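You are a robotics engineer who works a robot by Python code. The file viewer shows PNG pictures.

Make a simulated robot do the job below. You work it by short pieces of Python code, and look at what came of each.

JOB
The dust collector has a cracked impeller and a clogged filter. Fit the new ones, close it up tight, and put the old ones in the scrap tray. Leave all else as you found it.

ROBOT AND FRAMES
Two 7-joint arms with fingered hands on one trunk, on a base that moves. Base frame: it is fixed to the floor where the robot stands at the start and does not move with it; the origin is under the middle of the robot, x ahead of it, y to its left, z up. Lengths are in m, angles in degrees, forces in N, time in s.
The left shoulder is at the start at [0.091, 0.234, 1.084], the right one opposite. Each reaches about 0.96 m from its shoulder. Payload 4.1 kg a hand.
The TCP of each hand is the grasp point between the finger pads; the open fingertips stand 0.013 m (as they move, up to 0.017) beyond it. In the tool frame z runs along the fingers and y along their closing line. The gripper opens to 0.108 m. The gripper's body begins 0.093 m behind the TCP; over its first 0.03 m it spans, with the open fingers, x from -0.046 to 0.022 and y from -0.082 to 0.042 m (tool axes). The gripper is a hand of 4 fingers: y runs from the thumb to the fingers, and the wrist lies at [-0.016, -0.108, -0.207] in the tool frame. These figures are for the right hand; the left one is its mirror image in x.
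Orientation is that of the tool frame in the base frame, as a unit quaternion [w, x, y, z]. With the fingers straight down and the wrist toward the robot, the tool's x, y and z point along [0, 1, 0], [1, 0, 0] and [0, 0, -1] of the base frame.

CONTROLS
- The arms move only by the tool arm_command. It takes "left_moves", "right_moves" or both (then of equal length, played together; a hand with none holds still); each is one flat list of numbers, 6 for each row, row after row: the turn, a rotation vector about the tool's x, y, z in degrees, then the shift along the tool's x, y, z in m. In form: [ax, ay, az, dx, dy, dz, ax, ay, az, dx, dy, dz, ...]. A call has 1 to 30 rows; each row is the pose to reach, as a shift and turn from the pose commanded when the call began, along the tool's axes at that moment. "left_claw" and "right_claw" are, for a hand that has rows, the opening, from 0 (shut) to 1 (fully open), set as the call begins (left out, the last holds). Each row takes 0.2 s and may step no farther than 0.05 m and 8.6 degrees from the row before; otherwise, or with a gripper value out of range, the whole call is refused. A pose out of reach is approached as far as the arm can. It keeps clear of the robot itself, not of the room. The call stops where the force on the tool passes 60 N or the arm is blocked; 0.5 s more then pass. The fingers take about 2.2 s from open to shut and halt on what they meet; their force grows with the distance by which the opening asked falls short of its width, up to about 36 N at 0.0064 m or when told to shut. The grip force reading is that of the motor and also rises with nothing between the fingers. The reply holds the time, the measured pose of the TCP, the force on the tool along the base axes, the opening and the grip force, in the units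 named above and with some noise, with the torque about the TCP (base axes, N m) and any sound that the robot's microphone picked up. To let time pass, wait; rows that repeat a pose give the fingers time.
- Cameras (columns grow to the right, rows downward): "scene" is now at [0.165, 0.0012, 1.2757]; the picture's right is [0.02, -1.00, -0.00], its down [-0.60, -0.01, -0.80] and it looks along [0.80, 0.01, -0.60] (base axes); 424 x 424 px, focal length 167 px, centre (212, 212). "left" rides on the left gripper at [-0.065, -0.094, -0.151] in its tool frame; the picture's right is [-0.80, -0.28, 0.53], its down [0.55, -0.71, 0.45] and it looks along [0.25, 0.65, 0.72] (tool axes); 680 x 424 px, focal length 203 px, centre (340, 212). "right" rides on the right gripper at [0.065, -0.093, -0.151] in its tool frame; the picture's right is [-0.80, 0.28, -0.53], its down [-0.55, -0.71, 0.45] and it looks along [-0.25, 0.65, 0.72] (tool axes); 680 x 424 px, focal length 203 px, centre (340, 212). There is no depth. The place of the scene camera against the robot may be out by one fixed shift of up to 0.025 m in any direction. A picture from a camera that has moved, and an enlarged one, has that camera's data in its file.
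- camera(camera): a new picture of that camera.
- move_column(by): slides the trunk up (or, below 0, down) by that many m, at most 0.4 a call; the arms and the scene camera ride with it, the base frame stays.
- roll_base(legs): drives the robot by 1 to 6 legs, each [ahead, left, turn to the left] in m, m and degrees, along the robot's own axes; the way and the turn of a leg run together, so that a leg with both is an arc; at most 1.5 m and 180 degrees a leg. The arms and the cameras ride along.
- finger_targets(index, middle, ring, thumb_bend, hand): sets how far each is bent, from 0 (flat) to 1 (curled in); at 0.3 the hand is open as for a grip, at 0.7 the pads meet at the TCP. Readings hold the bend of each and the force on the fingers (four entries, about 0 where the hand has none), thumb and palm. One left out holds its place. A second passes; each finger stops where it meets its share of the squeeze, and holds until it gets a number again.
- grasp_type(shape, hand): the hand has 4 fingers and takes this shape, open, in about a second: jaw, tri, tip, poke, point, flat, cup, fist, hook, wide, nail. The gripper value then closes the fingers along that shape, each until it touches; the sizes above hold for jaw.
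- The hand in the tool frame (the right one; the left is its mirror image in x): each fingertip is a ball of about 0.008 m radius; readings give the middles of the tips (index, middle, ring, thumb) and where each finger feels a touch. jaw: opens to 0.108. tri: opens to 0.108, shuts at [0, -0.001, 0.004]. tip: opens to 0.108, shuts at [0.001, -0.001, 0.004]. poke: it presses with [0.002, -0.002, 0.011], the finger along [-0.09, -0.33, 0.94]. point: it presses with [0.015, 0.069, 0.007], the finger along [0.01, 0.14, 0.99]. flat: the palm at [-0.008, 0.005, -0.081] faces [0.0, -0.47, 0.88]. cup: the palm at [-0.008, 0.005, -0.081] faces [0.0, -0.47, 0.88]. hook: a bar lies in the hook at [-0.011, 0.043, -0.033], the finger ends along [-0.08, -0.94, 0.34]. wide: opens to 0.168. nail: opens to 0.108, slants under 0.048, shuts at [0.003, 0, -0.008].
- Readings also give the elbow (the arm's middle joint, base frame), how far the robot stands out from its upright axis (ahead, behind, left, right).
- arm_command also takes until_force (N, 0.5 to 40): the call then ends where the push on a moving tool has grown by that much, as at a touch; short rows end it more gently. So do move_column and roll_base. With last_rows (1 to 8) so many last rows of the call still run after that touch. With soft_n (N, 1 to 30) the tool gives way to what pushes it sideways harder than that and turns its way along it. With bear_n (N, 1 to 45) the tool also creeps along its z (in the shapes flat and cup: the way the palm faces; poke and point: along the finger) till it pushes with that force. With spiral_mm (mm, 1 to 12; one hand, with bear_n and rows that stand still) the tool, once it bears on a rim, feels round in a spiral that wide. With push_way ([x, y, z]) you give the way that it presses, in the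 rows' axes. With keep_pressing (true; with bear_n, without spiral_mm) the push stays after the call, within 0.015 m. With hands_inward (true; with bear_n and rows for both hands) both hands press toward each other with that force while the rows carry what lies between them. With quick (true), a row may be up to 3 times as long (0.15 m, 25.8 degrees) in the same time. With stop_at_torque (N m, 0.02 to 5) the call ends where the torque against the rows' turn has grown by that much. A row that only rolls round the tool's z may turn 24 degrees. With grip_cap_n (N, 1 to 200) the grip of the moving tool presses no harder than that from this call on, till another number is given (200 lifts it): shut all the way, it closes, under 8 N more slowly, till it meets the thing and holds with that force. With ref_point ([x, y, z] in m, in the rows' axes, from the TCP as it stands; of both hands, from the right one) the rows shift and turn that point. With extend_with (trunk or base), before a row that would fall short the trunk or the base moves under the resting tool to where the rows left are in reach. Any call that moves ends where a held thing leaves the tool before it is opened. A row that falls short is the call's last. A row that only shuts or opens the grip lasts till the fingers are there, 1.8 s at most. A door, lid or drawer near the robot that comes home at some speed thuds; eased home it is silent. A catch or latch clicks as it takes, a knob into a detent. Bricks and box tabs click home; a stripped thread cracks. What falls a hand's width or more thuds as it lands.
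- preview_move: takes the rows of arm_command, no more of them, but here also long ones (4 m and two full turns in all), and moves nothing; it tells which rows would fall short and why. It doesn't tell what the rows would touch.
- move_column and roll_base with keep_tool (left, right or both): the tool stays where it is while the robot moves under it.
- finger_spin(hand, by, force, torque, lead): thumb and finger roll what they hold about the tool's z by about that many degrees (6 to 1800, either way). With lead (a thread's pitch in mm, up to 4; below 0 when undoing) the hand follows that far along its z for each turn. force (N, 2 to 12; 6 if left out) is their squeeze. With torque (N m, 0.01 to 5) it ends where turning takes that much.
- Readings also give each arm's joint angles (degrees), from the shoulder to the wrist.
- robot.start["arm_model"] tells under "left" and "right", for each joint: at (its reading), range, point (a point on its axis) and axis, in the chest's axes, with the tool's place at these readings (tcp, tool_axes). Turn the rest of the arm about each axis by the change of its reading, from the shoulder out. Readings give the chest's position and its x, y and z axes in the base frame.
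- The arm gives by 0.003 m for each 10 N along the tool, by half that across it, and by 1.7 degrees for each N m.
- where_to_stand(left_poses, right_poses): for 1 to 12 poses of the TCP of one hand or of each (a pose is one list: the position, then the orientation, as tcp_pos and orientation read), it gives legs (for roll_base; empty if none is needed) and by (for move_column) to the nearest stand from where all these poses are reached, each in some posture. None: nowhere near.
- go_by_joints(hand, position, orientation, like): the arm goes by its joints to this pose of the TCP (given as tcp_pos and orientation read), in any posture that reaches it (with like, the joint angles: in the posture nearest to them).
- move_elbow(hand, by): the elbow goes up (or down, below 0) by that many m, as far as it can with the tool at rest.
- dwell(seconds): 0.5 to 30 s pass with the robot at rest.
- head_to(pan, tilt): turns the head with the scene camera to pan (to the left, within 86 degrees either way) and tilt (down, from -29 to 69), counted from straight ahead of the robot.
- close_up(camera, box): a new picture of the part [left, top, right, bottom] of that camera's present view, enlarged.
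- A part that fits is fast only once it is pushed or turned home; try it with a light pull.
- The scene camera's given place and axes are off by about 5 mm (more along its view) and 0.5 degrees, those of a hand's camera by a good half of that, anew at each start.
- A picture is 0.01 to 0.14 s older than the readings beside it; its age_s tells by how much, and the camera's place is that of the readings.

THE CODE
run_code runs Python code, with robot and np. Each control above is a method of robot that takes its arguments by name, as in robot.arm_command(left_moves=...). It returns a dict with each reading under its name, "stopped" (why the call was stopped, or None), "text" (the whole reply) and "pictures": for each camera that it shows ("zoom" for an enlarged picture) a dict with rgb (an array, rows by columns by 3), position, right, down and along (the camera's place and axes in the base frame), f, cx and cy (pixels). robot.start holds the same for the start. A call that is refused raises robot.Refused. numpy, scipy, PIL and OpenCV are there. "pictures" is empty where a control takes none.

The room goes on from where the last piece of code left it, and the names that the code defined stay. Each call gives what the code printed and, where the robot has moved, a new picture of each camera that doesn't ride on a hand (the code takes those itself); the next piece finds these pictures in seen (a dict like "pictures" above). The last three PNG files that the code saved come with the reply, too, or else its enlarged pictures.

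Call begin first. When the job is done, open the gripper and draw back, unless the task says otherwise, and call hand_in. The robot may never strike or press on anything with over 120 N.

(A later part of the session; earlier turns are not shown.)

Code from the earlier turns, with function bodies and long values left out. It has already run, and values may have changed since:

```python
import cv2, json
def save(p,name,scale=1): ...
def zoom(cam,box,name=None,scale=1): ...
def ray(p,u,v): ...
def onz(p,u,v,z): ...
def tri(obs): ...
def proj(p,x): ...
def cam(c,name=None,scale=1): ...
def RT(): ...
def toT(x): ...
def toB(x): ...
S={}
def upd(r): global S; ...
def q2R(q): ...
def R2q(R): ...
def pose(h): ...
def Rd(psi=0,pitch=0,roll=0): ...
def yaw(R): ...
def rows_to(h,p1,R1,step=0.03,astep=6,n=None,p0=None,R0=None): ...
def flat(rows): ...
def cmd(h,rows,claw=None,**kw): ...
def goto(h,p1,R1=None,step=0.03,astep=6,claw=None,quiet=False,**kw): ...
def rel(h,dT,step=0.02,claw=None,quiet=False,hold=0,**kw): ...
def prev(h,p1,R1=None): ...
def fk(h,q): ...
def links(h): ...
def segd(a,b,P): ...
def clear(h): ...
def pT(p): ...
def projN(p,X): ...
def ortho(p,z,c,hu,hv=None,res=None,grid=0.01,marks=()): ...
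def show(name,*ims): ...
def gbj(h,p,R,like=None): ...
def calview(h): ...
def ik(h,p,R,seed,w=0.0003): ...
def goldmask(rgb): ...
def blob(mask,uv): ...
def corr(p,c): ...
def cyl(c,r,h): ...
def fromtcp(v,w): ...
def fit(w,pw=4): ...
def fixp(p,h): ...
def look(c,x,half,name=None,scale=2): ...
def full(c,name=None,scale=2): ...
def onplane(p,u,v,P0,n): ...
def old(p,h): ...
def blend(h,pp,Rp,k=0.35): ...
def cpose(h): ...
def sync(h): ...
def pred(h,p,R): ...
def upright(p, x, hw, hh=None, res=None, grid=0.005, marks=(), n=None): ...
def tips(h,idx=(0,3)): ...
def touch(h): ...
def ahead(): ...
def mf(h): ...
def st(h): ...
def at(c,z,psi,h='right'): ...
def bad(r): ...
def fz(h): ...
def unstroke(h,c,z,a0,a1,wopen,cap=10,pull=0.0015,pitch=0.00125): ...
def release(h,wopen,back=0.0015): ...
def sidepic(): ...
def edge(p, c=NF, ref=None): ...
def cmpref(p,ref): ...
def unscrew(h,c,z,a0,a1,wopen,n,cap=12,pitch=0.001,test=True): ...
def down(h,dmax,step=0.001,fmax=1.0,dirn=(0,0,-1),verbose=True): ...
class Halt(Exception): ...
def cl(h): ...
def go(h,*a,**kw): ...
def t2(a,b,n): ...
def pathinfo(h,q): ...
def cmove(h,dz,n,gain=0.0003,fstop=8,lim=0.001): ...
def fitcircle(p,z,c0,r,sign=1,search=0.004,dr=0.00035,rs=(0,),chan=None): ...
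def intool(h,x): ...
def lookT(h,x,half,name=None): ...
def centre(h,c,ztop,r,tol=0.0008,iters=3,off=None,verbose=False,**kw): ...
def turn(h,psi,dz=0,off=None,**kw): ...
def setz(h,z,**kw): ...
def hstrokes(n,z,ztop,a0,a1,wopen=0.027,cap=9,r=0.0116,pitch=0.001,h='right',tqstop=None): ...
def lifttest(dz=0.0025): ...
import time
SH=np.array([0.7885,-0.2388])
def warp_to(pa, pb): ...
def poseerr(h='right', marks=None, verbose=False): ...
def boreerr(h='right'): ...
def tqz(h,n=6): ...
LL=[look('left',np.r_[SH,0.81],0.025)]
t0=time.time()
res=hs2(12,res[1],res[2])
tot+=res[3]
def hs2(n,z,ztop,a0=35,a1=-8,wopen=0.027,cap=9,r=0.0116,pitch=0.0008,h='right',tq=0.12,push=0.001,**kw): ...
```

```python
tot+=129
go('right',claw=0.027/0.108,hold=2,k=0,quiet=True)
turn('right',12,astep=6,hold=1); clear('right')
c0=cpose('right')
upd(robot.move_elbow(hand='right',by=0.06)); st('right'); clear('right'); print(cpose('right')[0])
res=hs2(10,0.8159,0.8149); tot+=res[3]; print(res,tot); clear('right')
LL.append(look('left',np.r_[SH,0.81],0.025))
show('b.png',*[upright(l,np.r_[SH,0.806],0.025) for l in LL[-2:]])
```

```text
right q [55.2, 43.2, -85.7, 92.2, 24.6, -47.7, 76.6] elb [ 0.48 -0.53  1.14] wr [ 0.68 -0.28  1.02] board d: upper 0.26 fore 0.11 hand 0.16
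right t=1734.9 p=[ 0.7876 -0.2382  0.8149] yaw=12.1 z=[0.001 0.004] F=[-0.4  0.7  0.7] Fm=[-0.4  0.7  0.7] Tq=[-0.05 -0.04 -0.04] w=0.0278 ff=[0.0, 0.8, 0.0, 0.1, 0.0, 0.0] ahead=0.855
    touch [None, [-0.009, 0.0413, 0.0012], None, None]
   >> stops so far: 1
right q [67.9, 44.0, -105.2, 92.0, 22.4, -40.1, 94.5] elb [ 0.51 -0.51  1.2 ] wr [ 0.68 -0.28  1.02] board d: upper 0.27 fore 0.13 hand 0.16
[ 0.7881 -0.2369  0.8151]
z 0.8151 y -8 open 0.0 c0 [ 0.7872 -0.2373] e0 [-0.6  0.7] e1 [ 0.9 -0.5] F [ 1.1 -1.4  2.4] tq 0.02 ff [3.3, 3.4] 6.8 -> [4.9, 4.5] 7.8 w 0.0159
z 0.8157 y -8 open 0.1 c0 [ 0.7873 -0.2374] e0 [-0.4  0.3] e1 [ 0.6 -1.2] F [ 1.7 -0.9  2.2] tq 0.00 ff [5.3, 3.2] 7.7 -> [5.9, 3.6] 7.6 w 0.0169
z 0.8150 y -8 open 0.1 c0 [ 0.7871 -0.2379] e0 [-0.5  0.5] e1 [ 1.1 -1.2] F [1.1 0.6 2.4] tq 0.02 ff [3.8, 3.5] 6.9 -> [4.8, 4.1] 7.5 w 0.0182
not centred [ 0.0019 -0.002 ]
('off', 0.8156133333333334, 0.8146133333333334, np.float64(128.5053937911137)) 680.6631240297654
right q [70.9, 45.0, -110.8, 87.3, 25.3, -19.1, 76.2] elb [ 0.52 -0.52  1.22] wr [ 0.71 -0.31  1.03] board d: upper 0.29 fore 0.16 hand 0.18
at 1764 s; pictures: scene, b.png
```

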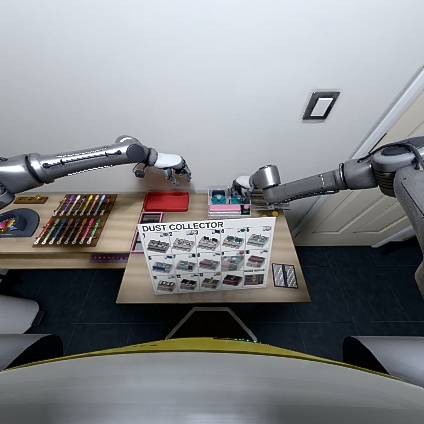

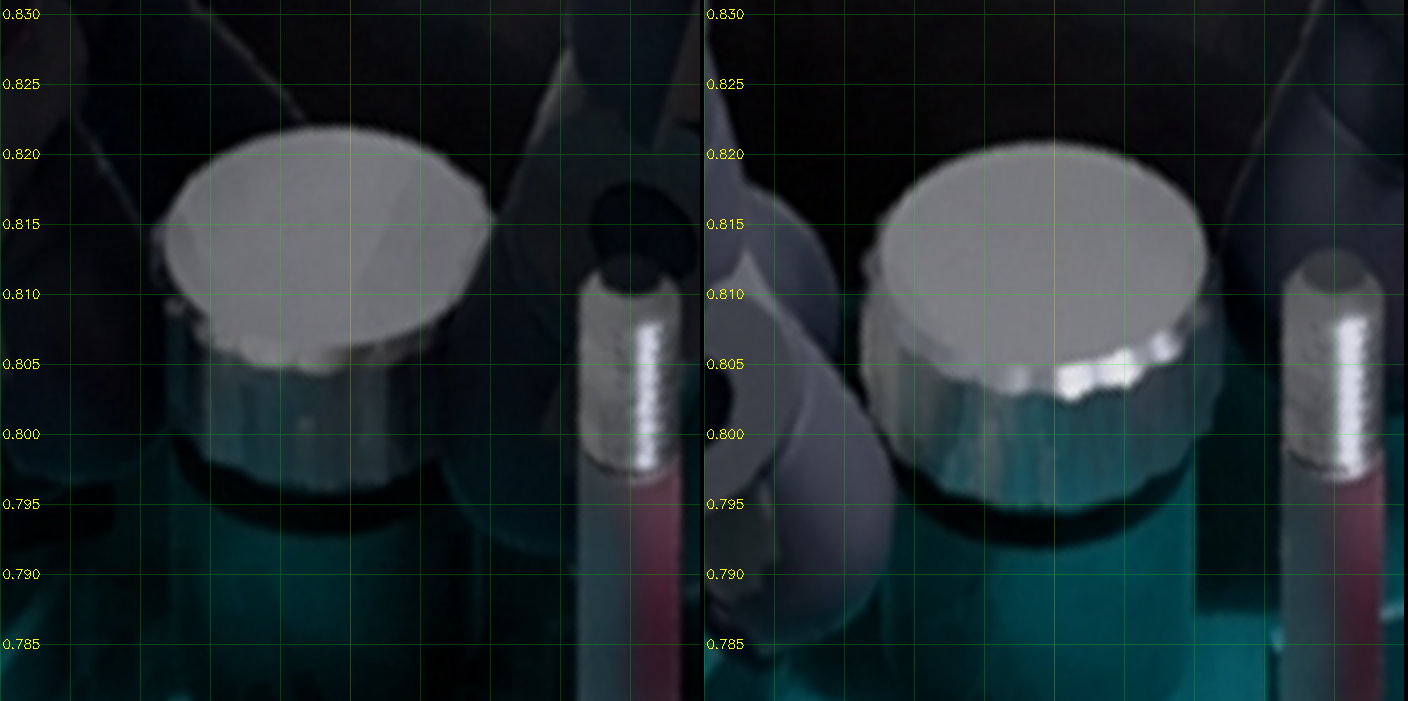

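```python
e0,cc0,B=centre('right',None,0.8146,0.0116,iters=0,search=0.004,verbose=True)
e1,cc1,B=centre('right',None,0.8146,0.0116,iters=0,search=0.004,verbose=True,sign=0)
e2,cc2,B=centre('right',None,0.8146,0.0116,iters=0,search=0.004,verbose=True,chan=(1,0,0))
show('b.png',ortho(B,0.8146,cc0,0.02,marks=[np.r_[cc0[:2],0.0116]]),ortho(B,0.8146,cc0,0.02,marks=[np.r_[cc2[:2],0.0116]]))
```

```text
centre [ 0.7898 -0.2396  0.8146] err [ 1.8571 -2.    ] sc 4.0
centre [ 0.7898 -0.2395  0.8146] err [ 1.7857 -1.8571] sc 6.2
centre [ 0.7883 -0.2386  0.8146] err [ 0.3571 -1.    ] sc 4.1
at 1764 s; pictures: b.png
```

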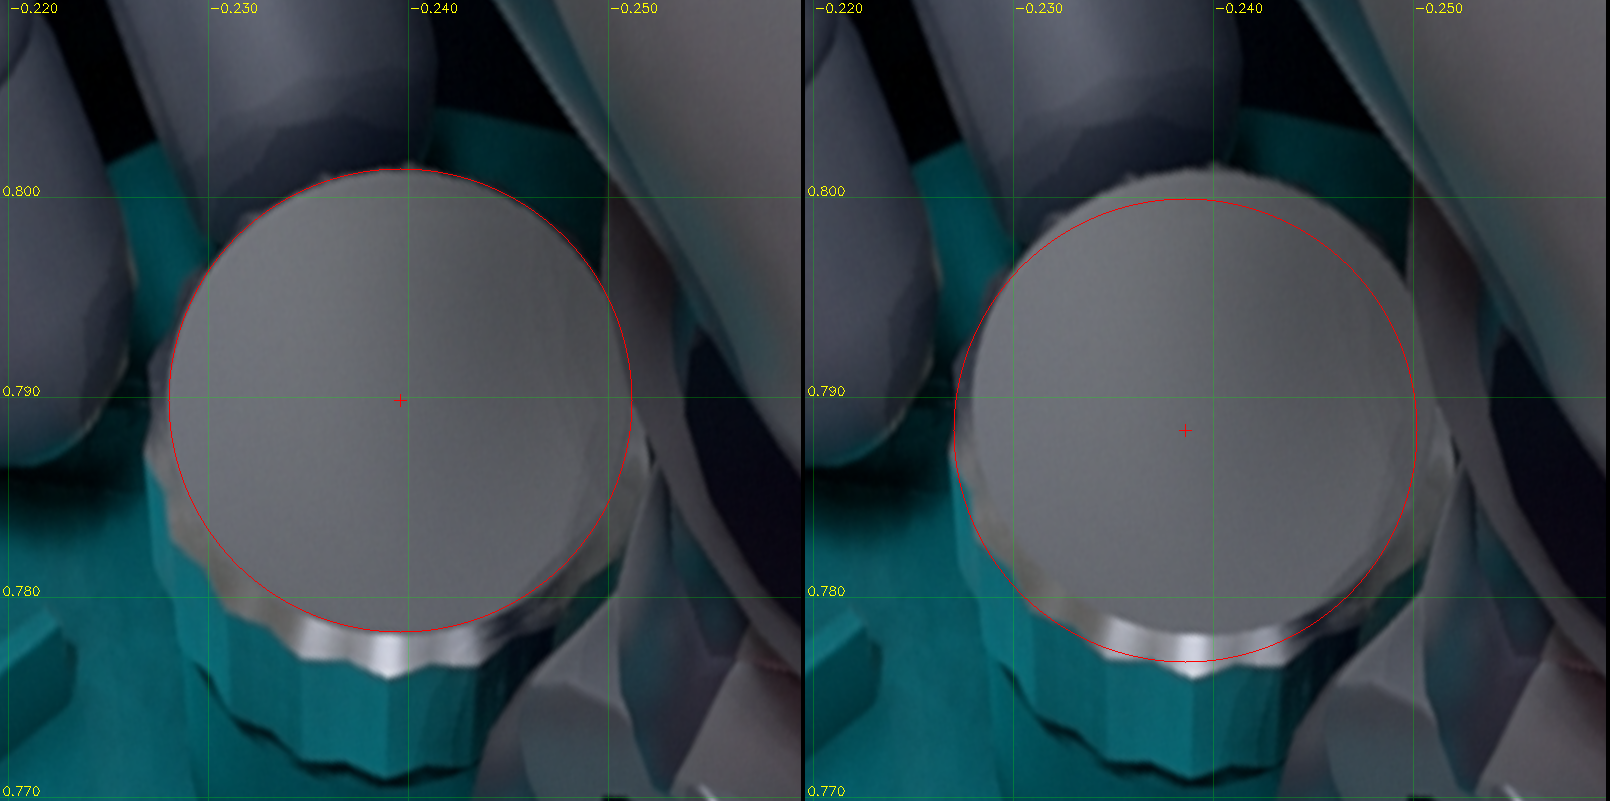

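```python
res=hs2(11,0.8158,0.8146,sign=0,push=0.0007); tot+=res[3]; print(res,tot); clear('right')
LL.append(look('left',np.r_[SH,0.81],0.025))
show('b.png',*[upright(l,np.r_[SH,0.806],0.025) for l in LL[-2:]])
```

```text
z 0.8160 y -8 open 0.1 c0 [ 0.7902 -0.2395] e0 [ 1.6 -0.3] e1 [ 1.6 -1.3] F [-0.7  0.6  0.9] tq 0.01 ff [3.2, 3.6] 7.0 -> [4.8, 3.8] 8.9 w 0.0174
z 0.8147 y -8 open 0.1 c0 [ 0.7889 -0.239 ] e0 [0.5 0.1] e1 [-1.  -0.8] F [1.3 0.5 0.5] tq 0.04 ff [4.1, 2.3] 6.4 -> [4.4, 2.6] 5.0 w 0.0171
z 0.8150 y -8 open 0.1 c0 [ 0.7908 -0.24  ] e0 [ 0.1 -0. ] e1 [0.6 0. ] F [ 0.9 -1.1  0.8] tq 0.02 ff [5.8, 3.9] 8.6 -> [5.6, 4.1] 6.9 w 0.0168
z 0.8143 y -8 open 0.1 c0 [ 0.7888 -0.2389] e0 [0.1 0.5] e1 [ 0.4 -0. ] F [-0.9 -1.   1.6] tq -0.01 ff [3.8, 1.7] 5.8 -> [6.1, 3.1] 8.7 w 0.0167
z 0.8156 y -8 open 0.1 c0 [ 0.7898 -0.2395] e0 [0.5 0.9] e1 [ 0.7 -0.4] F [ 0.1 -1.   1.3] tq 0.03 ff [4.8, 2.6] 7.3 -> [6.5, 4.6] 9.5 w 0.0142
z 0.8138 y -8 open 0.3 c0 [ 0.7901 -0.2393] e0 [ 0.1 -0.3] e1 [-0.6  0.4] F [ 1.2 -1.   2.4] tq 0.05 ff [4.0, 1.7] 5.2 -> [7.0, 3.8] 8.2 w 0.0154
z 0.8143 y -8 open 0.4 c0 [ 0.788  -0.2387] e0 [-0.1 -1. ] e1 [-0.1 -0.6] F [ 0.9 -0.3 -0. ] tq 0.04 ff [2.0, 2.3] 4.6 -> [3.9, 3.6] 6.8 w 0.0177
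z 0.8140 y -8 open 0.1 c0 [ 0.7898 -0.2399] e0 [ 0.3 -0.9] e1 [ 1.  -0.3] F [ 0.3 -1.5  1.3] tq 0.00 ff [4.3, 3.3] 7.7 -> [4.2, 3.3] 7.7 w 0.0183
z 0.8140 y -8 open 0.1 c0 [ 0.7894 -0.2382] e0 [-1.1 -0. ] e1 [-1.2  1.4] F [ 0.6 -1.2  0.7] tq 0.03 ff [3.4, 2.1] 5.1 -> [3.6, 2.9] 5.6 w 0.0166
z 0.8154 y -8 open 1.2 c0 [ 0.7882 -0.239 ] e0 [-0.4  0.5] e1 [ 0.6 -0.3] F [ 1.1 -1.2  2.6] tq 0.05 ff [4.5, 2.0] 6.2 -> [6.6, 4.2] 9.0 w 0.0149
right t=1856.4 p=[ 0.7887 -0.2381  0.8136] yaw=-6.2 z=[-0.003  0.005] F=[-0.1  0.  -0.5] Fm=[-0.1  0.  -0.5] Tq=[-0.01 -0.03  0.11] w=0.0182 ff=[6.3, 3.7, 0.1, 0.0, 7.4, 0.1] ahead=0.848
    touch [[0.0056, 0.0112, 0.0037], [-0.0057, 0.0113, 0.0022], None, [0.0004, -0.0108, 0.0023]]
   >> stops so far: 1
   >> stopped in row 10 (right hand): the torque grew by the amount asked; the commanded pose is now the measured one
z 0.8136 y -6 open 0.1 c0 [ 0.7885 -0.2409] e0 [-0.3 -0.5] e1 [ 1.3 -0.9] F [-0.1  0.  -0.5] tq 0.11 ff [3.4, 2.7] 6.3 -> [6.3, 3.7] 7.4 w 0.0182
('stopped: stopped in row 10 (right hand): the torque grew by the amount asked; the commanded pose is now the measured one', 0.8147488888888893, 0.8135488888888893, np.float64(470.42653268661485)) 1151.0896567163802
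right q [61.4, 40.5, -94.5, 92.1, 24.7, -58.5, 100.3] elb [ 0.51 -0.5   1.16] wr [ 0.68 -0.24  1.02] board d: upper 0.25 fore 0.11 hand 0.15
at 1856 s; pictures: scene, b.png
```

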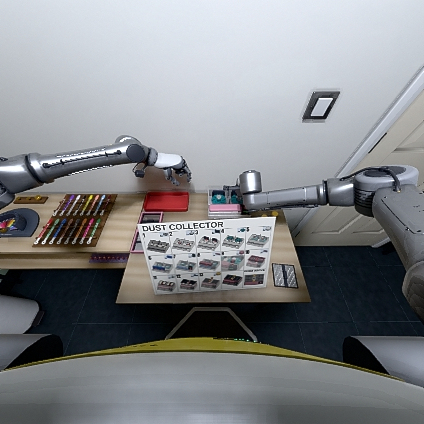

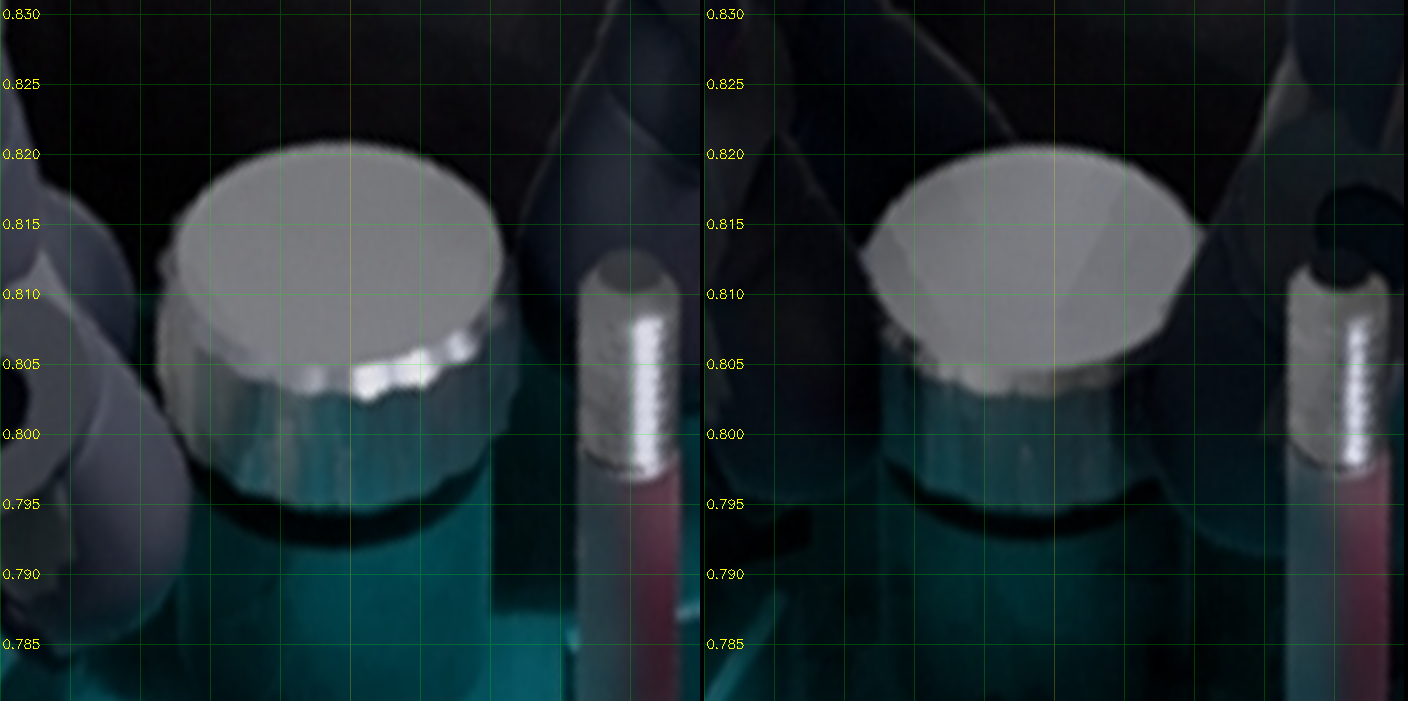

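```python
go('right',claw=0.027/0.108,hold=2,k=0,quiet=True)
turn('right',20,astep=6,hold=1); 
go('right',d=[0,0,0.06],step=0.01,hold=2)
La=look('left',np.r_[SH,0.81],0.025)
sync('left'); pl=cpose('left')
go('left',d=[0,0.10,0],hold=4)
SL=SH+[0,0.1]
Lb=look('left',np.r_[SL,0.81],0.025)
go('left',*pl,hold=2)
show('b.png',upright(La,np.r_[SH,0.806],0.025),upright(Lb,np.r_[SL,0.806],0.025))
```

```text
right t=1861.2 p=[ 0.7888 -0.2385  0.8749] yaw=19.8 z=[-0.004  0.004] F=[ 0.1 -0.2 -0.9] Fm=[ 0.3 -0.2  0.1] Tq=[ 0.01  0.01 -0.04] w=0.0281 ff=[0.1, 0.0, 0.1, 0.0, 0.0, 0.0] ahead=0.855
   >> stops so far: 1
left t=1862.9 p=[0.7599 0.118  0.9501] yaw=-72.0 z=[ 0.064 -0.201] F=[-0.5  0.   0.2] Fm=[ 0.   0.4 -0.4] Tq=[-0.03 -0.02  0.03] w=0.0323 ff=[0.0, 0.1, 0.1, 0.0, 0.1, 0.0] ahead=0.855
   >> stops so far: 1
left t=1864.5 p=[0.7603 0.0175 0.9502] yaw=-72.0 z=[ 0.062 -0.201] F=[-0.1  0.   0.3] Fm=[ 0.2 -0.4 -0.5] Tq=[-0.02  0.03 -0.03] w=0.0323 ff=[0.0, 0.1, 0.0, 0.0, 0.0, 0.1] ahead=0.855
   >> stops so far: 1
at 1865 s; pictures: scene, b.png
```

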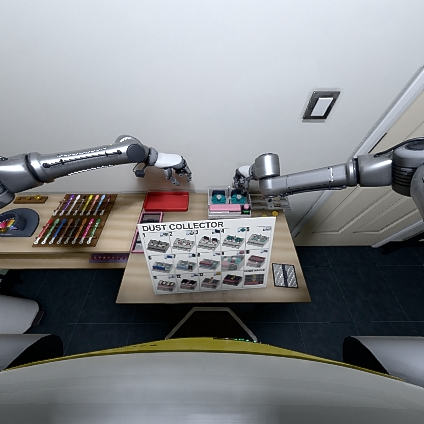

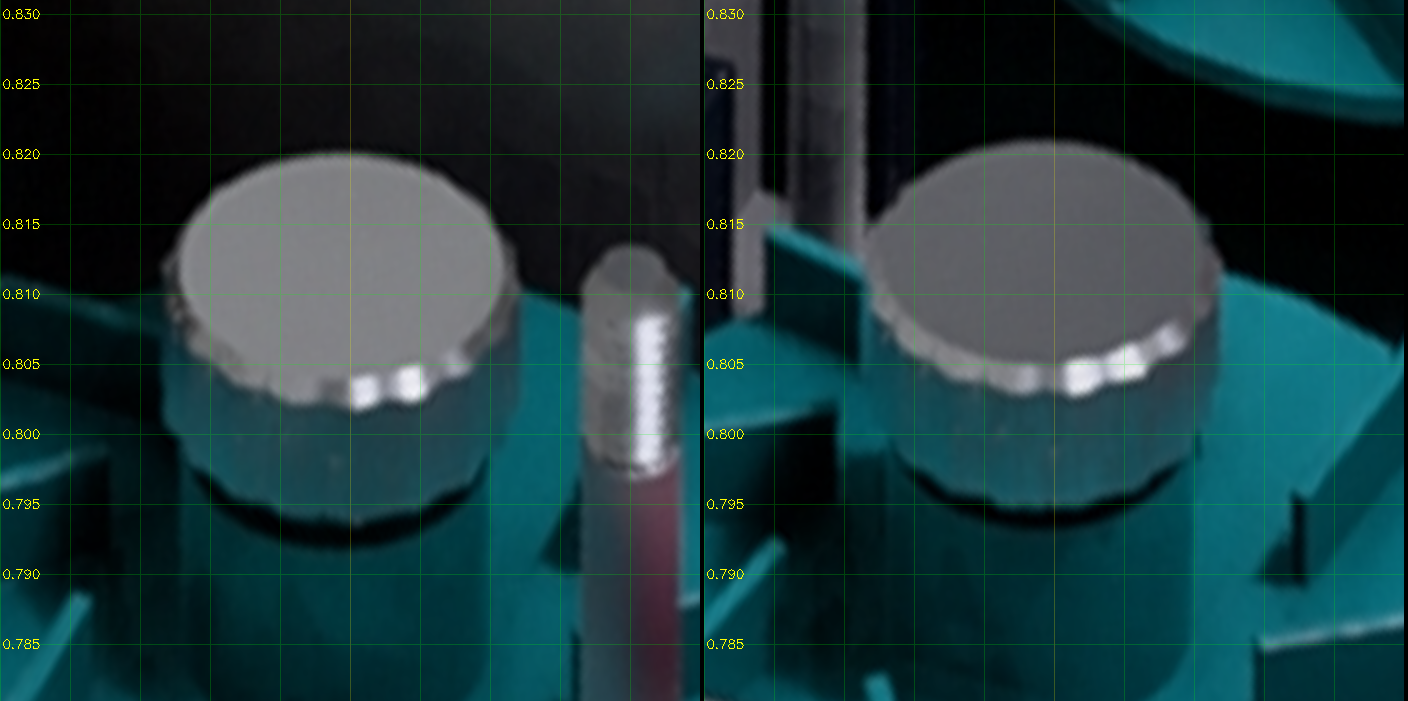

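```python
go('right',*at(SH,0.83,30),step=0.012,hold=2,quiet=True)
e0,cc0,B=centre('right',None,0.8135,0.0116,search=0.004,verbose=True,sign=0)
go('right',d=[0,0,setz('right',0.8150)],step=0.004,hold=2,k=0); clear('right')
res=hs2(8,0.8150,0.8135,sign=0,push=0.0007,a1=-5); tot+=res[3]; print(res,tot); clear('right')
LL.append(look('left',np.r_[SH,0.81],0.025))
show('b.png',*[upright(l,np.r_[SH,0.806],0.025) for l in LL[-2:]])
```

```text
centre [ 0.7886 -0.2392  0.8135] err [0.8571 0.5   ] sc 5.3
centre [ 0.7879 -0.2385  0.8135] err [-1.1429  0.6429] sc 5.3
centre [ 0.7887 -0.239   0.8135] err [-0.6429 -0.5   ] sc 5.1
centre [ 0.7872 -0.2397  0.8135] err [0.7143 0.3571] sc 5.3
right t=1870.0 p=[ 0.7873 -0.2392  0.8147] yaw=29.7 z=[-0.003 -0.   ] F=[ 0.7  0.7 -0.2] Fm=[-0.1 -0.2 -0.4] Tq=[ 0.02  0.   -0.01] w=0.0281 ff=[0.0, 0.1, 0.1, 0.0, 0.0, 0.1] ahead=0.852
   >> stops so far: 1
right q [66.2, 45.8, -102.6, 89.7, 28.0, -27.2, 72.3] elb [ 0.51 -0.53  1.2 ] wr [ 0.7  -0.31  1.03] board d: upper 0.28 fore 0.15 hand 0.17
right t=1876.0 p=[ 0.7897 -0.2404  0.816 ] yaw=12.2 z=[-0.003  0.   ] F=[ 0.7 -1.5  0.8] Fm=[ 0.7 -1.5  0.8] Tq=[ 0.01 -0.02  0.09] w=0.0145 ff=[6.0, 3.9, 0.0, 0.0, 8.6, 0.0] ahead=0.850
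    touch [[0.0086, 0.01, 0.0039], [-0.005, 0.0092, 0.0049], None, [0.0023, -0.0128, 0.0029]]
   >> stops so far: 1
   >> stopped in row 6 (right hand): the torque grew by the amount asked; the commanded pose is now the measured one
z 0.8160 y 12 open 0.1 c0 [ 0.789  -0.2398] e0 [-0.5  0. ] e1 [-0.1  1.7] F [ 0.7 -1.5  0.8] tq 0.09 ff [2.7, 2.0] 4.3 -> [6.0, 3.9] 8.6 w 0.0145
('stopped: stopped in row 6 (right hand): the torque grew by the amount asked; the commanded pose is now the measured one', 0.814911111111111, 0.8134111111111111, np.float64(22.32806498976768)) 1173.4177217061479
right q [62.1, 43.7, -96.5, 91.2, 24.4, -43.3, 85.7] elb [ 0.5  -0.52  1.18] wr [ 0.69 -0.28  1.02] board d: upper 0.27 fore 0.12 hand 0.16
at 1876 s; pictures: scene, b.png
```

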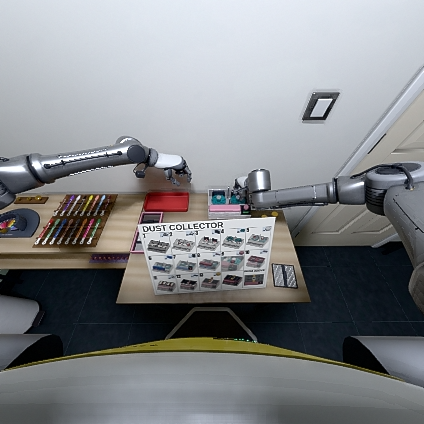

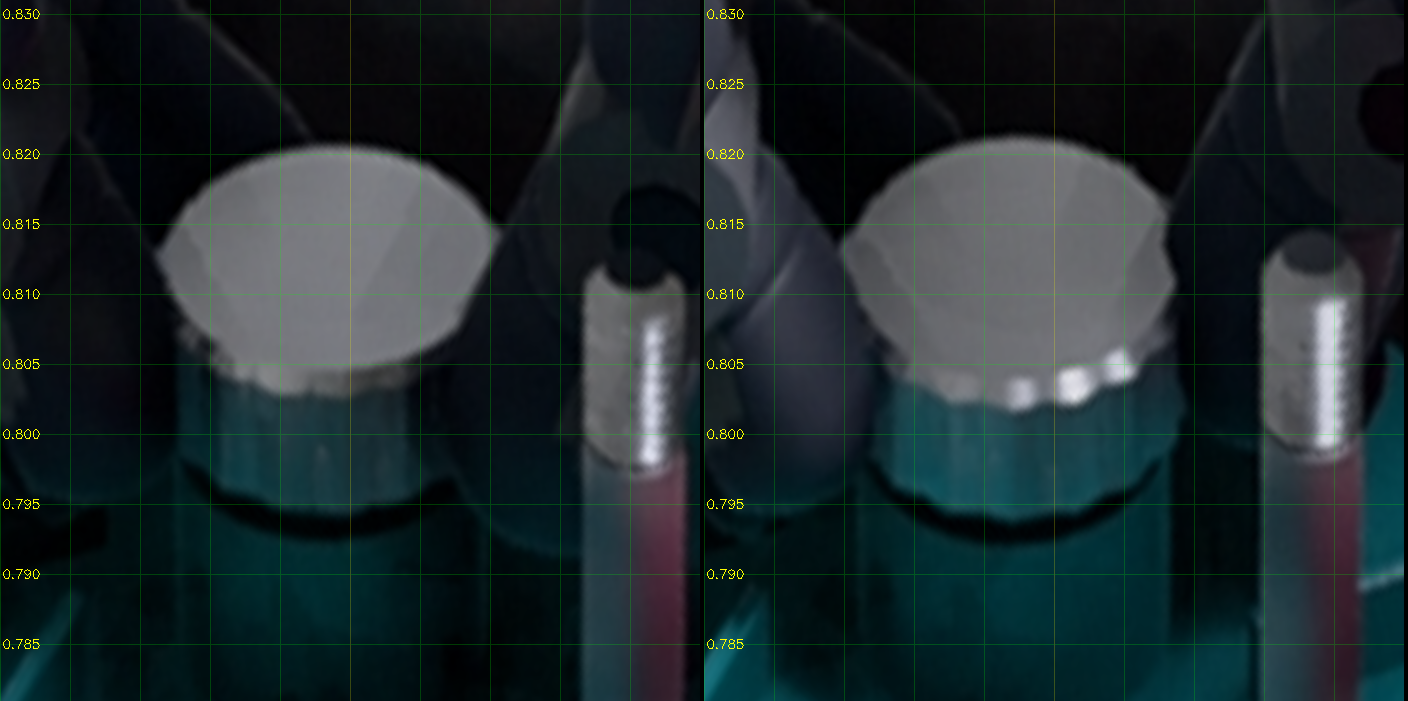

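```python
def tqm(h,n=5):
    v=[]
    for i in range(n):
        go(h,hold=0,k=0,quiet=True); v.append(toT(S[h+'_torque'])[2])
    return float(np.mean(v))
def polar(B,c,z,r0,r1,nr=40,na=720):
    a=np.radians(np.arange(na)*360/na); rs=np.linspace(r0,r1,nr)
    X=np.stack([c[0]+rs[:,None]*np.cos(a),c[1]+rs[:,None]*np.sin(a),np.full((nr,na),z)],-1)
    x,y=projN(B,X)
    return cv2.remap(np.ascontiguousarray(B['rgb']),(x-0.5).astype(np.float32),(y-0.5).astype(np.float32),cv2.INTER_CUBIC)
go('right',claw=0.027/0.108,hold=2,k=0,quiet=True)
turn('right',35,dz=setz('right',0.815),astep=8,hold=2)
e0,cc0,B=centre('right',None,0.8133,0.0116,search=0.003,sign=0,tol=0.001)
strips=[np.vstack([polar(B,cc0,0.8128,0.010,0.016),polar(B,cc0,0.794,0.016,0.036,30)])]
t0=tqm('right')
go('right',claw=0,hold=2,grip_cap_n=9,k=0,quiet=True)
for i in range(7):
    turn('right',35-6*i,dz=-0.0007 if i==0 else 0,astep=3,hold=2)
    t=tqm('right'); e1,cc,B=centre('right',None,0.8133,0.0116,search=0.003,sign=0,iters=0)
    strips.append(np.vstack([polar(B,cc,0.8128,0.010,0.016),polar(B,cc,0.794,0.016,0.036,30)]))
    print(35-6*i,'tq %.3f'%(t-t0),(e1*1000).round(1),cc[:2],mf('right').round(1),S['right_finger forces'])
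    if t-t0>0.2 or np.linalg.norm(e1)>0.004: break
im=np.vstack([np.pad(s[:,160:500],((0,3),(0,0),(0,0)),constant_values=255) for s in strips])
im=cv2.resize(im,None,fx=4,fy=1.6,interpolation=cv2.INTER_CUBIC); show('b.png',np.clip(im*1.5,0,255).astype(np.uint8))
```

```text
35 tq -0.058 [-0.2  0.7] [ 0.7895 -0.2393] [ 1.9 -0.1  0.7] [4.4, 3.4, 0.0, 0.0, 6.2, 0.0]
29 tq 0.000 [-0.6  0.4] [ 0.7895 -0.2396] [ 0.6 -0.1  0.2] [3.6, 2.4, 0.0, 0.0, 5.6, 0.0]
23 tq 0.066 [-1.2  1.1] [ 0.7874 -0.239 ] [ 1.  -0.3  0.5] [5.0, 3.4, 0.1, 0.0, 8.1, 0.0]
17 tq 0.126 [-1.4  1.5] [ 0.7881 -0.2386] [ 1.1 -1.6  2.6] [5.4, 3.4, 0.1, 0.0, 9.2, 0.0]
11 tq 0.128 [-1.   1.8] [ 0.7884 -0.2383] [ 1.  -2.   2.4] [5.3, 3.5, 0.0, 0.0, 9.4, 0.0]
5 tq 0.114 [0.5 2. ] [ 0.7895 -0.24  ] [ 0.8 -2.1  1.7] [6.5, 3.0, 0.1, 0.0, 9.5, 0.0]
-1 tq 0.110 [0.9 2.5] [ 0.7896 -0.2395] [ 0.1 -1.6  0.9] [6.9, 2.3, 0.1, 0.0, 9.4, 0.0]
at 1902 s; pictures: scene, b.png
```

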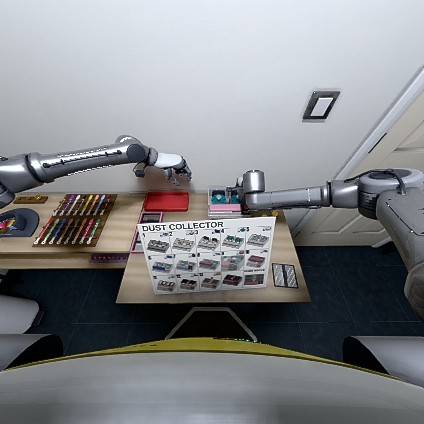

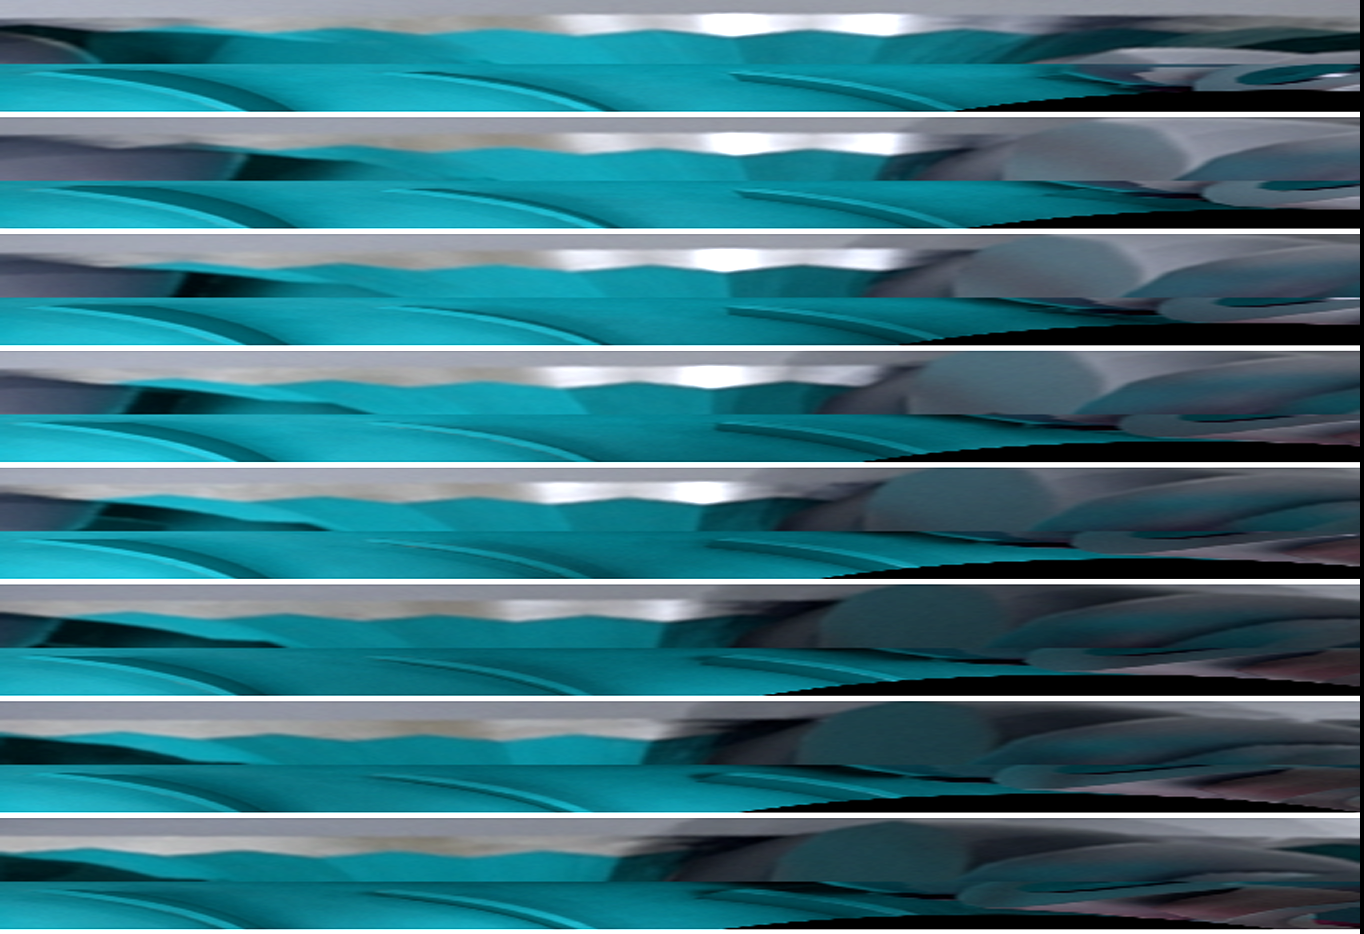

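```python
def slowstroke(z,ztop,cap,a0=35,n=7,da=6,tmax=0.25,r=0.0116,wopen=0.027,h='right',rr=(0.010,0.016),r2=(0.794,0.016,0.036),win=(160,500),fit=dict(sign=0),push=0.0007):
    go(h,claw=wopen/0.108,hold=2,k=0,quiet=True)
    turn(h,a0,dz=setz(h,z),astep=8,hold=2)
    e0,cc0,B=centre(h,None,ztop,r,search=0.003,tol=0.001,**fit)
    sp=lambda B,c: np.vstack([polar(B,c,ztop-0.0005,*rr),polar(B,c,r2[0],r2[1],r2[2],30)])
    strips=[sp(B,cc0)]
    t0=tqm(h); print('t0 %.3f'%t0,'open',S[h+'_finger forces'],pose(h)[0])
    go(h,claw=0,hold=2,grip_cap_n=cap,k=0,quiet=True)
    for i in range(n):
        turn(h,a0-da*i,dz=-push if i==0 else 0,astep=3,hold=2)
        t=tqm(h); e1,cc,B=centre(h,None,ztop,r,search=0.003,iters=0,**fit)
        strips.append(sp(B,cc))
        print(a0-da*i,'tq %.3f'%(t-t0),(e1*1000).round(1),cc[:2],mf(h).round(1),S[h+'_finger forces'],[l for l in S['text'].split('\n') if 'sound' in l or 'heard' in l])
        if t-t0>tmax or np.linalg.norm(e1)>0.004: break
    im=np.vstack([np.pad(np.roll(s,-win[0],1)[:,:win[1]-win[0]],((0,3),(0,0),(0,0)),constant_values=255) for s in strips])
    im=cv2.resize(im,None,fx=4,fy=1.6,interpolation=cv2.INTER_CUBIC); show('b.png',np.clip(im*1.5,0,255).astype(np.uint8))
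slowstroke(0.8128,0.8133,14,n=6,tmax=0.22)
```

```text
t0 0.048 open [0.0, 2.9, 0.1, 0.0, 0.1, 0.0] [ 0.7902 -0.2395  0.8149]
35 tq -0.052 [-0.5  0.9] [ 0.7891 -0.2388] [ 0.7 -0.5  1.1] [8.2, 6.0, 0.0, 0.0, 12.5, 0.1] []
29 tq 0.012 [-0.3  0.4] [ 0.7891 -0.2389] [-0.6 -0.9  2.7] [8.7, 3.9, 0.1, 0.1, 12.2, 0.0] []
23 tq 0.060 [-0.3  0.2] [ 0.7889 -0.238 ] [-1.   0.1  1.9] [8.2, 4.0, 0.0, 0.1, 11.2, 0.1] []
17 tq 0.102 [-0.3 -0.3] [ 0.7889 -0.238 ] [-0.2  0.4  2.2] [9.8, 4.5, 0.0, 0.1, 11.5, 0.0] []
11 tq 0.084 [ 0.1 -0.4] [ 0.7886 -0.2392] [ 2.2 -0.3  2. ] [9.9, 5.8, 0.1, 0.0, 11.9, 0.0] []
5 tq 0.104 [-0.3  0.5] [ 0.7891 -0.2392] [ 0.9 -2.   0.6] [8.1, 4.7, 0.0, 0.0, 12.8, 0.0] []
at 1937 s; pictures: scene, b.png
```

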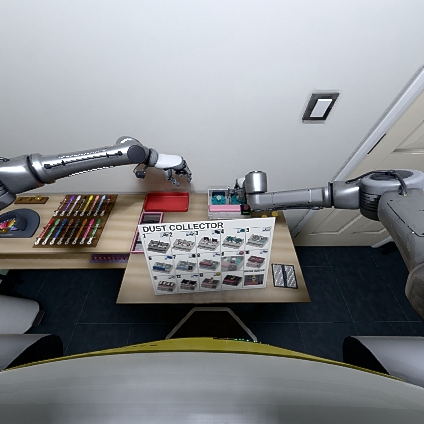

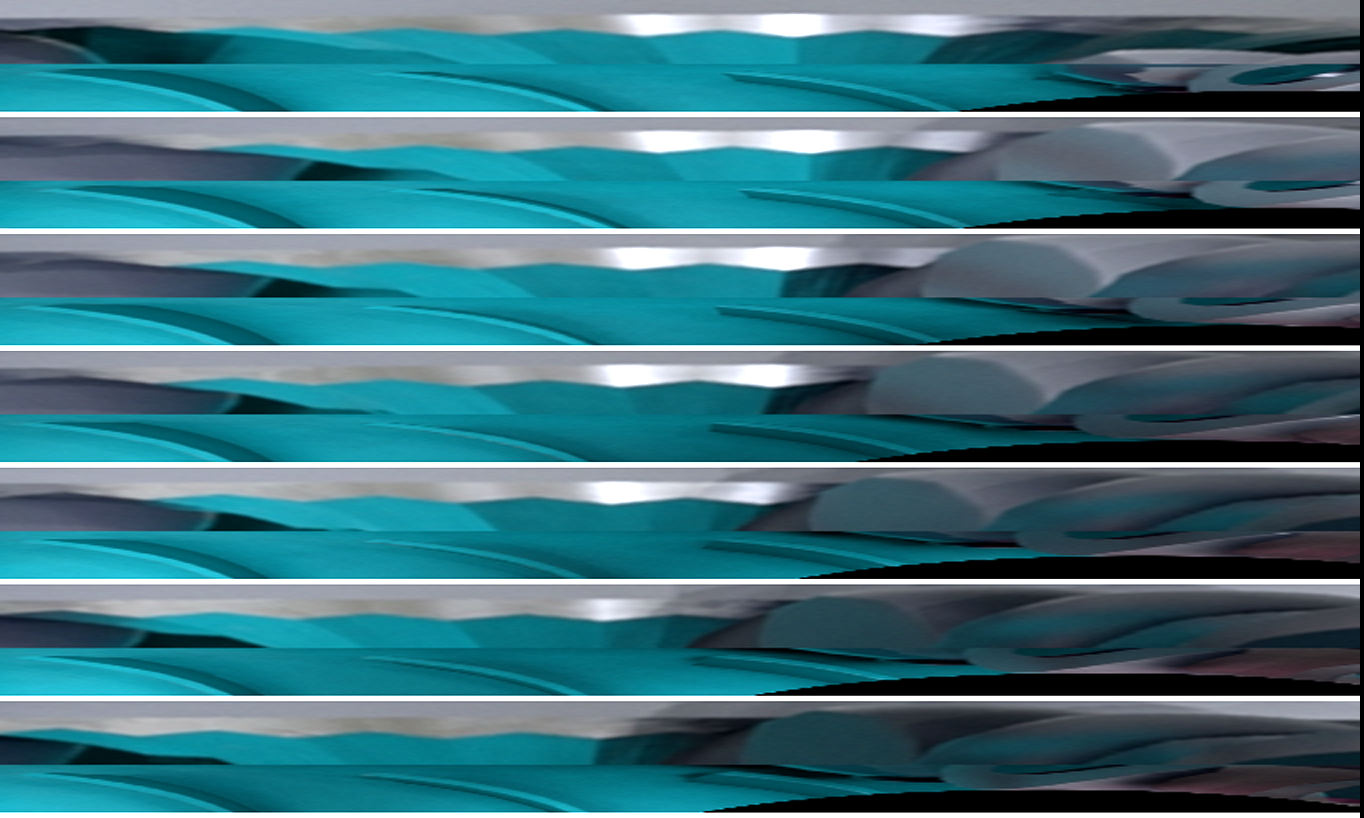

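```python
turn('right',14,astep=3,hold=1)   # unwind the fingers
go('right',claw=0.026/0.108,hold=2,k=0)
turn('right',25,dz=0.004,astep=6,hold=1)
go('right',d=[0,0,0.075],step=0.01,hold=3)
La=look('left',np.r_[SH,0.81],0.025)
B=lookT('right',np.r_[SH+[0,0.02],0.80],0.08)
show('b.png',upright(La,np.r_[SH,0.806],0.025),upright(Lb,np.r_[SL,0.806],0.025))
Lw=look('left',np.r_[SH+[0,0.05],0.80],0.08)
show('c.png',B['rgb'],Lw['rgb'])
```

```text
right t=1940.6 p=[ 0.7888 -0.2391  0.8106] yaw=13.9 z=[-0.001 -0.001] F=[-2.5  0.1  0. ] Fm=[-0.9 -0.1  0.6] Tq=[ 0.03 -0.04  0.  ] w=0.0243 ff=[0.0, 2.4, 0.0, 0.1, 0.1, 0.1] ahead=0.853
    touch [None, [-0.0107, 0.0391, -0.0028], None, None]
   >> stops so far: 1
right t=1943.8 p=[ 0.789  -0.2408  0.8915] yaw=25.3 z=[ 0.    -0.003] F=[0.1 0.2 0.3] Fm=[-0.2 -0.2  0.2] Tq=[-0.01 -0.02  0.01] w=0.027 ff=[0.0, 0.1, 0.1, 0.0, 0.1, 0.1] ahead=0.854
   >> stops so far: 1
at 1944 s; pictures: scene, b.png, c.png
```

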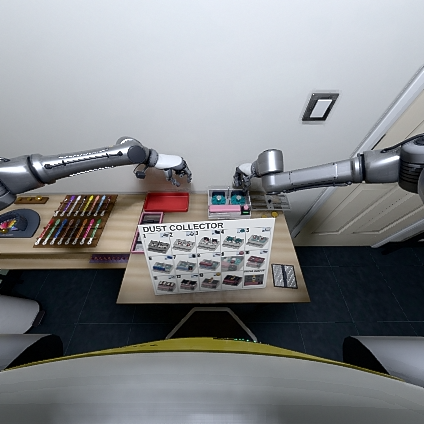

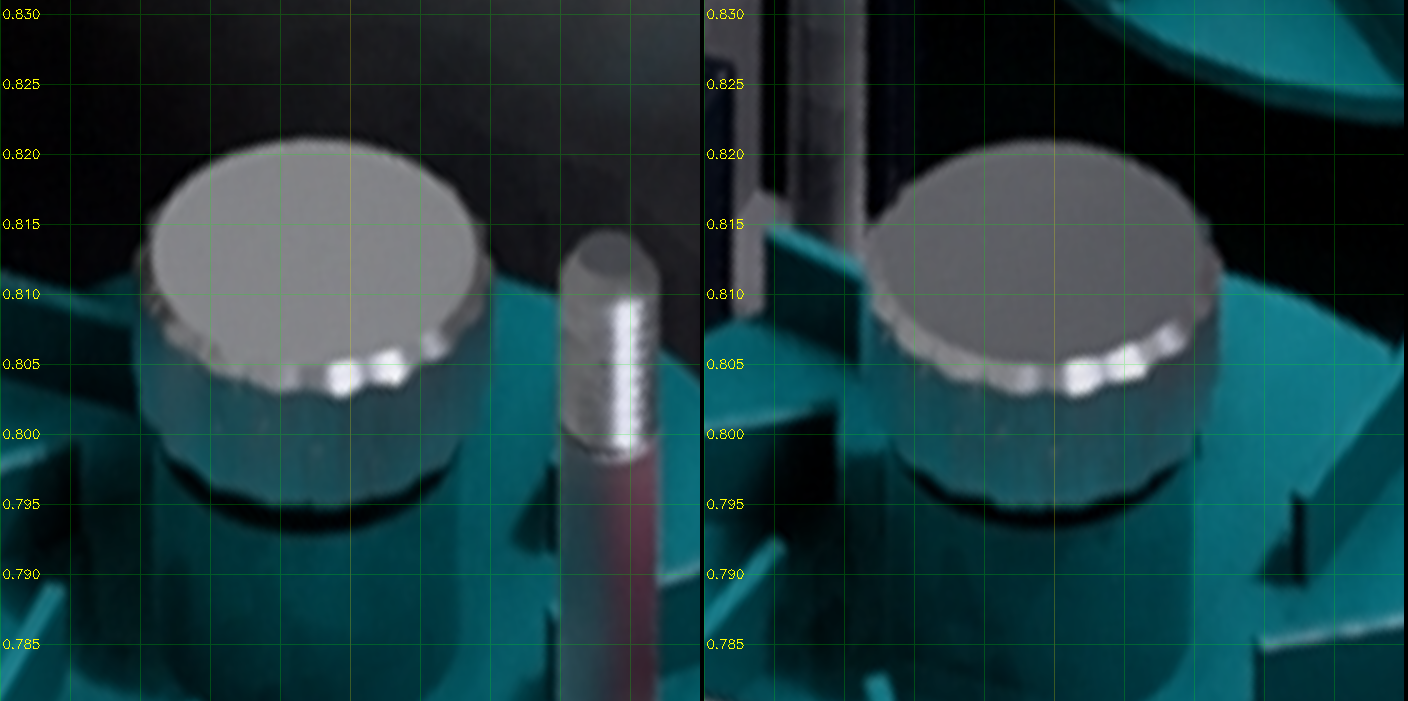

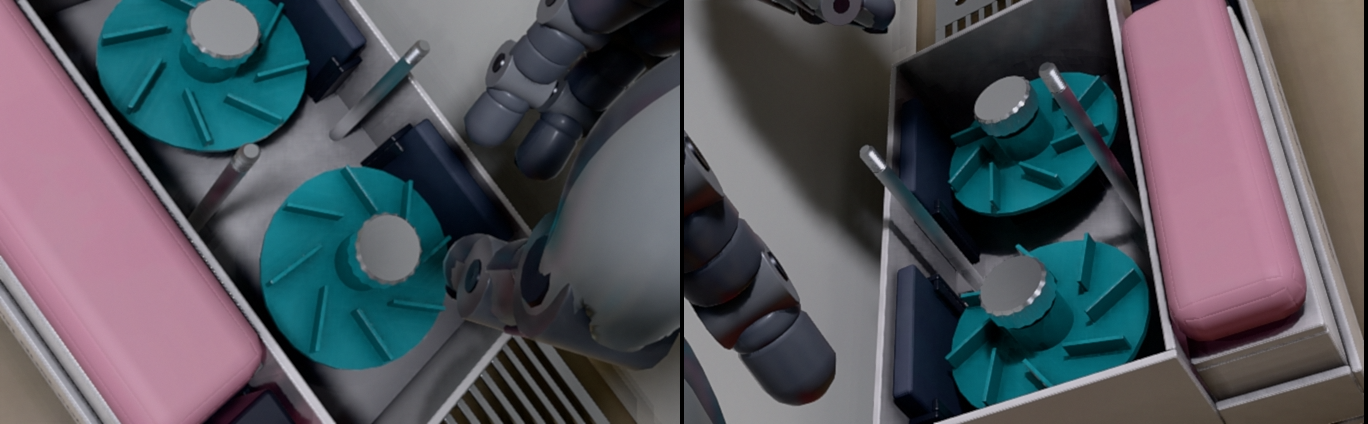

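```python
go('right',*at([0.72,-0.36],0.89,25),hold=3); clear('right')
Rb=look('right',np.r_[SL,0.81],0.025)
go('right',*at([0.72,-0.46],0.89,25),hold=3); clear('right')
Ra=look('right',np.r_[SH,0.81],0.025)
show('b.png',upright(Ra,np.r_[SH,0.806],0.025),upright(Rb,np.r_[SL,0.806],0.025))
```

```text
right t=1945.5 p=[ 0.72   -0.3606  0.8911] yaw=25.3 z=[ 0.    -0.003] F=[-0.7 -0.3  0. ] Fm=[ 0.1 -0.3  0.2] Tq=[ 0.05 -0.   -0.01] w=0.027 ff=[0.0, 0.0, 0.0, 0.0, 0.0, 0.1] ahead=0.811
   >> stops so far: 1
right q [64.7, 68.6, -100.2, 110.8, 25.6, -30.2, 72.1] elb [ 0.42 -0.63  1.27] wr [ 0.62 -0.42  1.1 ] board d: upper 0.39 fore 0.17 hand 0.16
right t=1947.8 p=[ 0.7181 -0.4603  0.89  ] yaw=24.9 z=[0.001 0.002] F=[-0.7  1.1  0.2] Fm=[-0.3  0.1  0. ] Tq=[-0.02  0.01  0.01] w=0.027 ff=[0.1, 0.1, 0.0, 0.0, 0.0, 0.0] ahead=0.810
   >> stops so far: 1
right q [64.2, 76.6, -103.3, 105.7, 31.3, -17.6, 63.2] elb [ 0.38 -0.66  1.29] wr [ 0.62 -0.52  1.1 ] board d: upper 0.41 fore 0.25 hand 0.24
at 1948 s; pictures: scene, b.png
```

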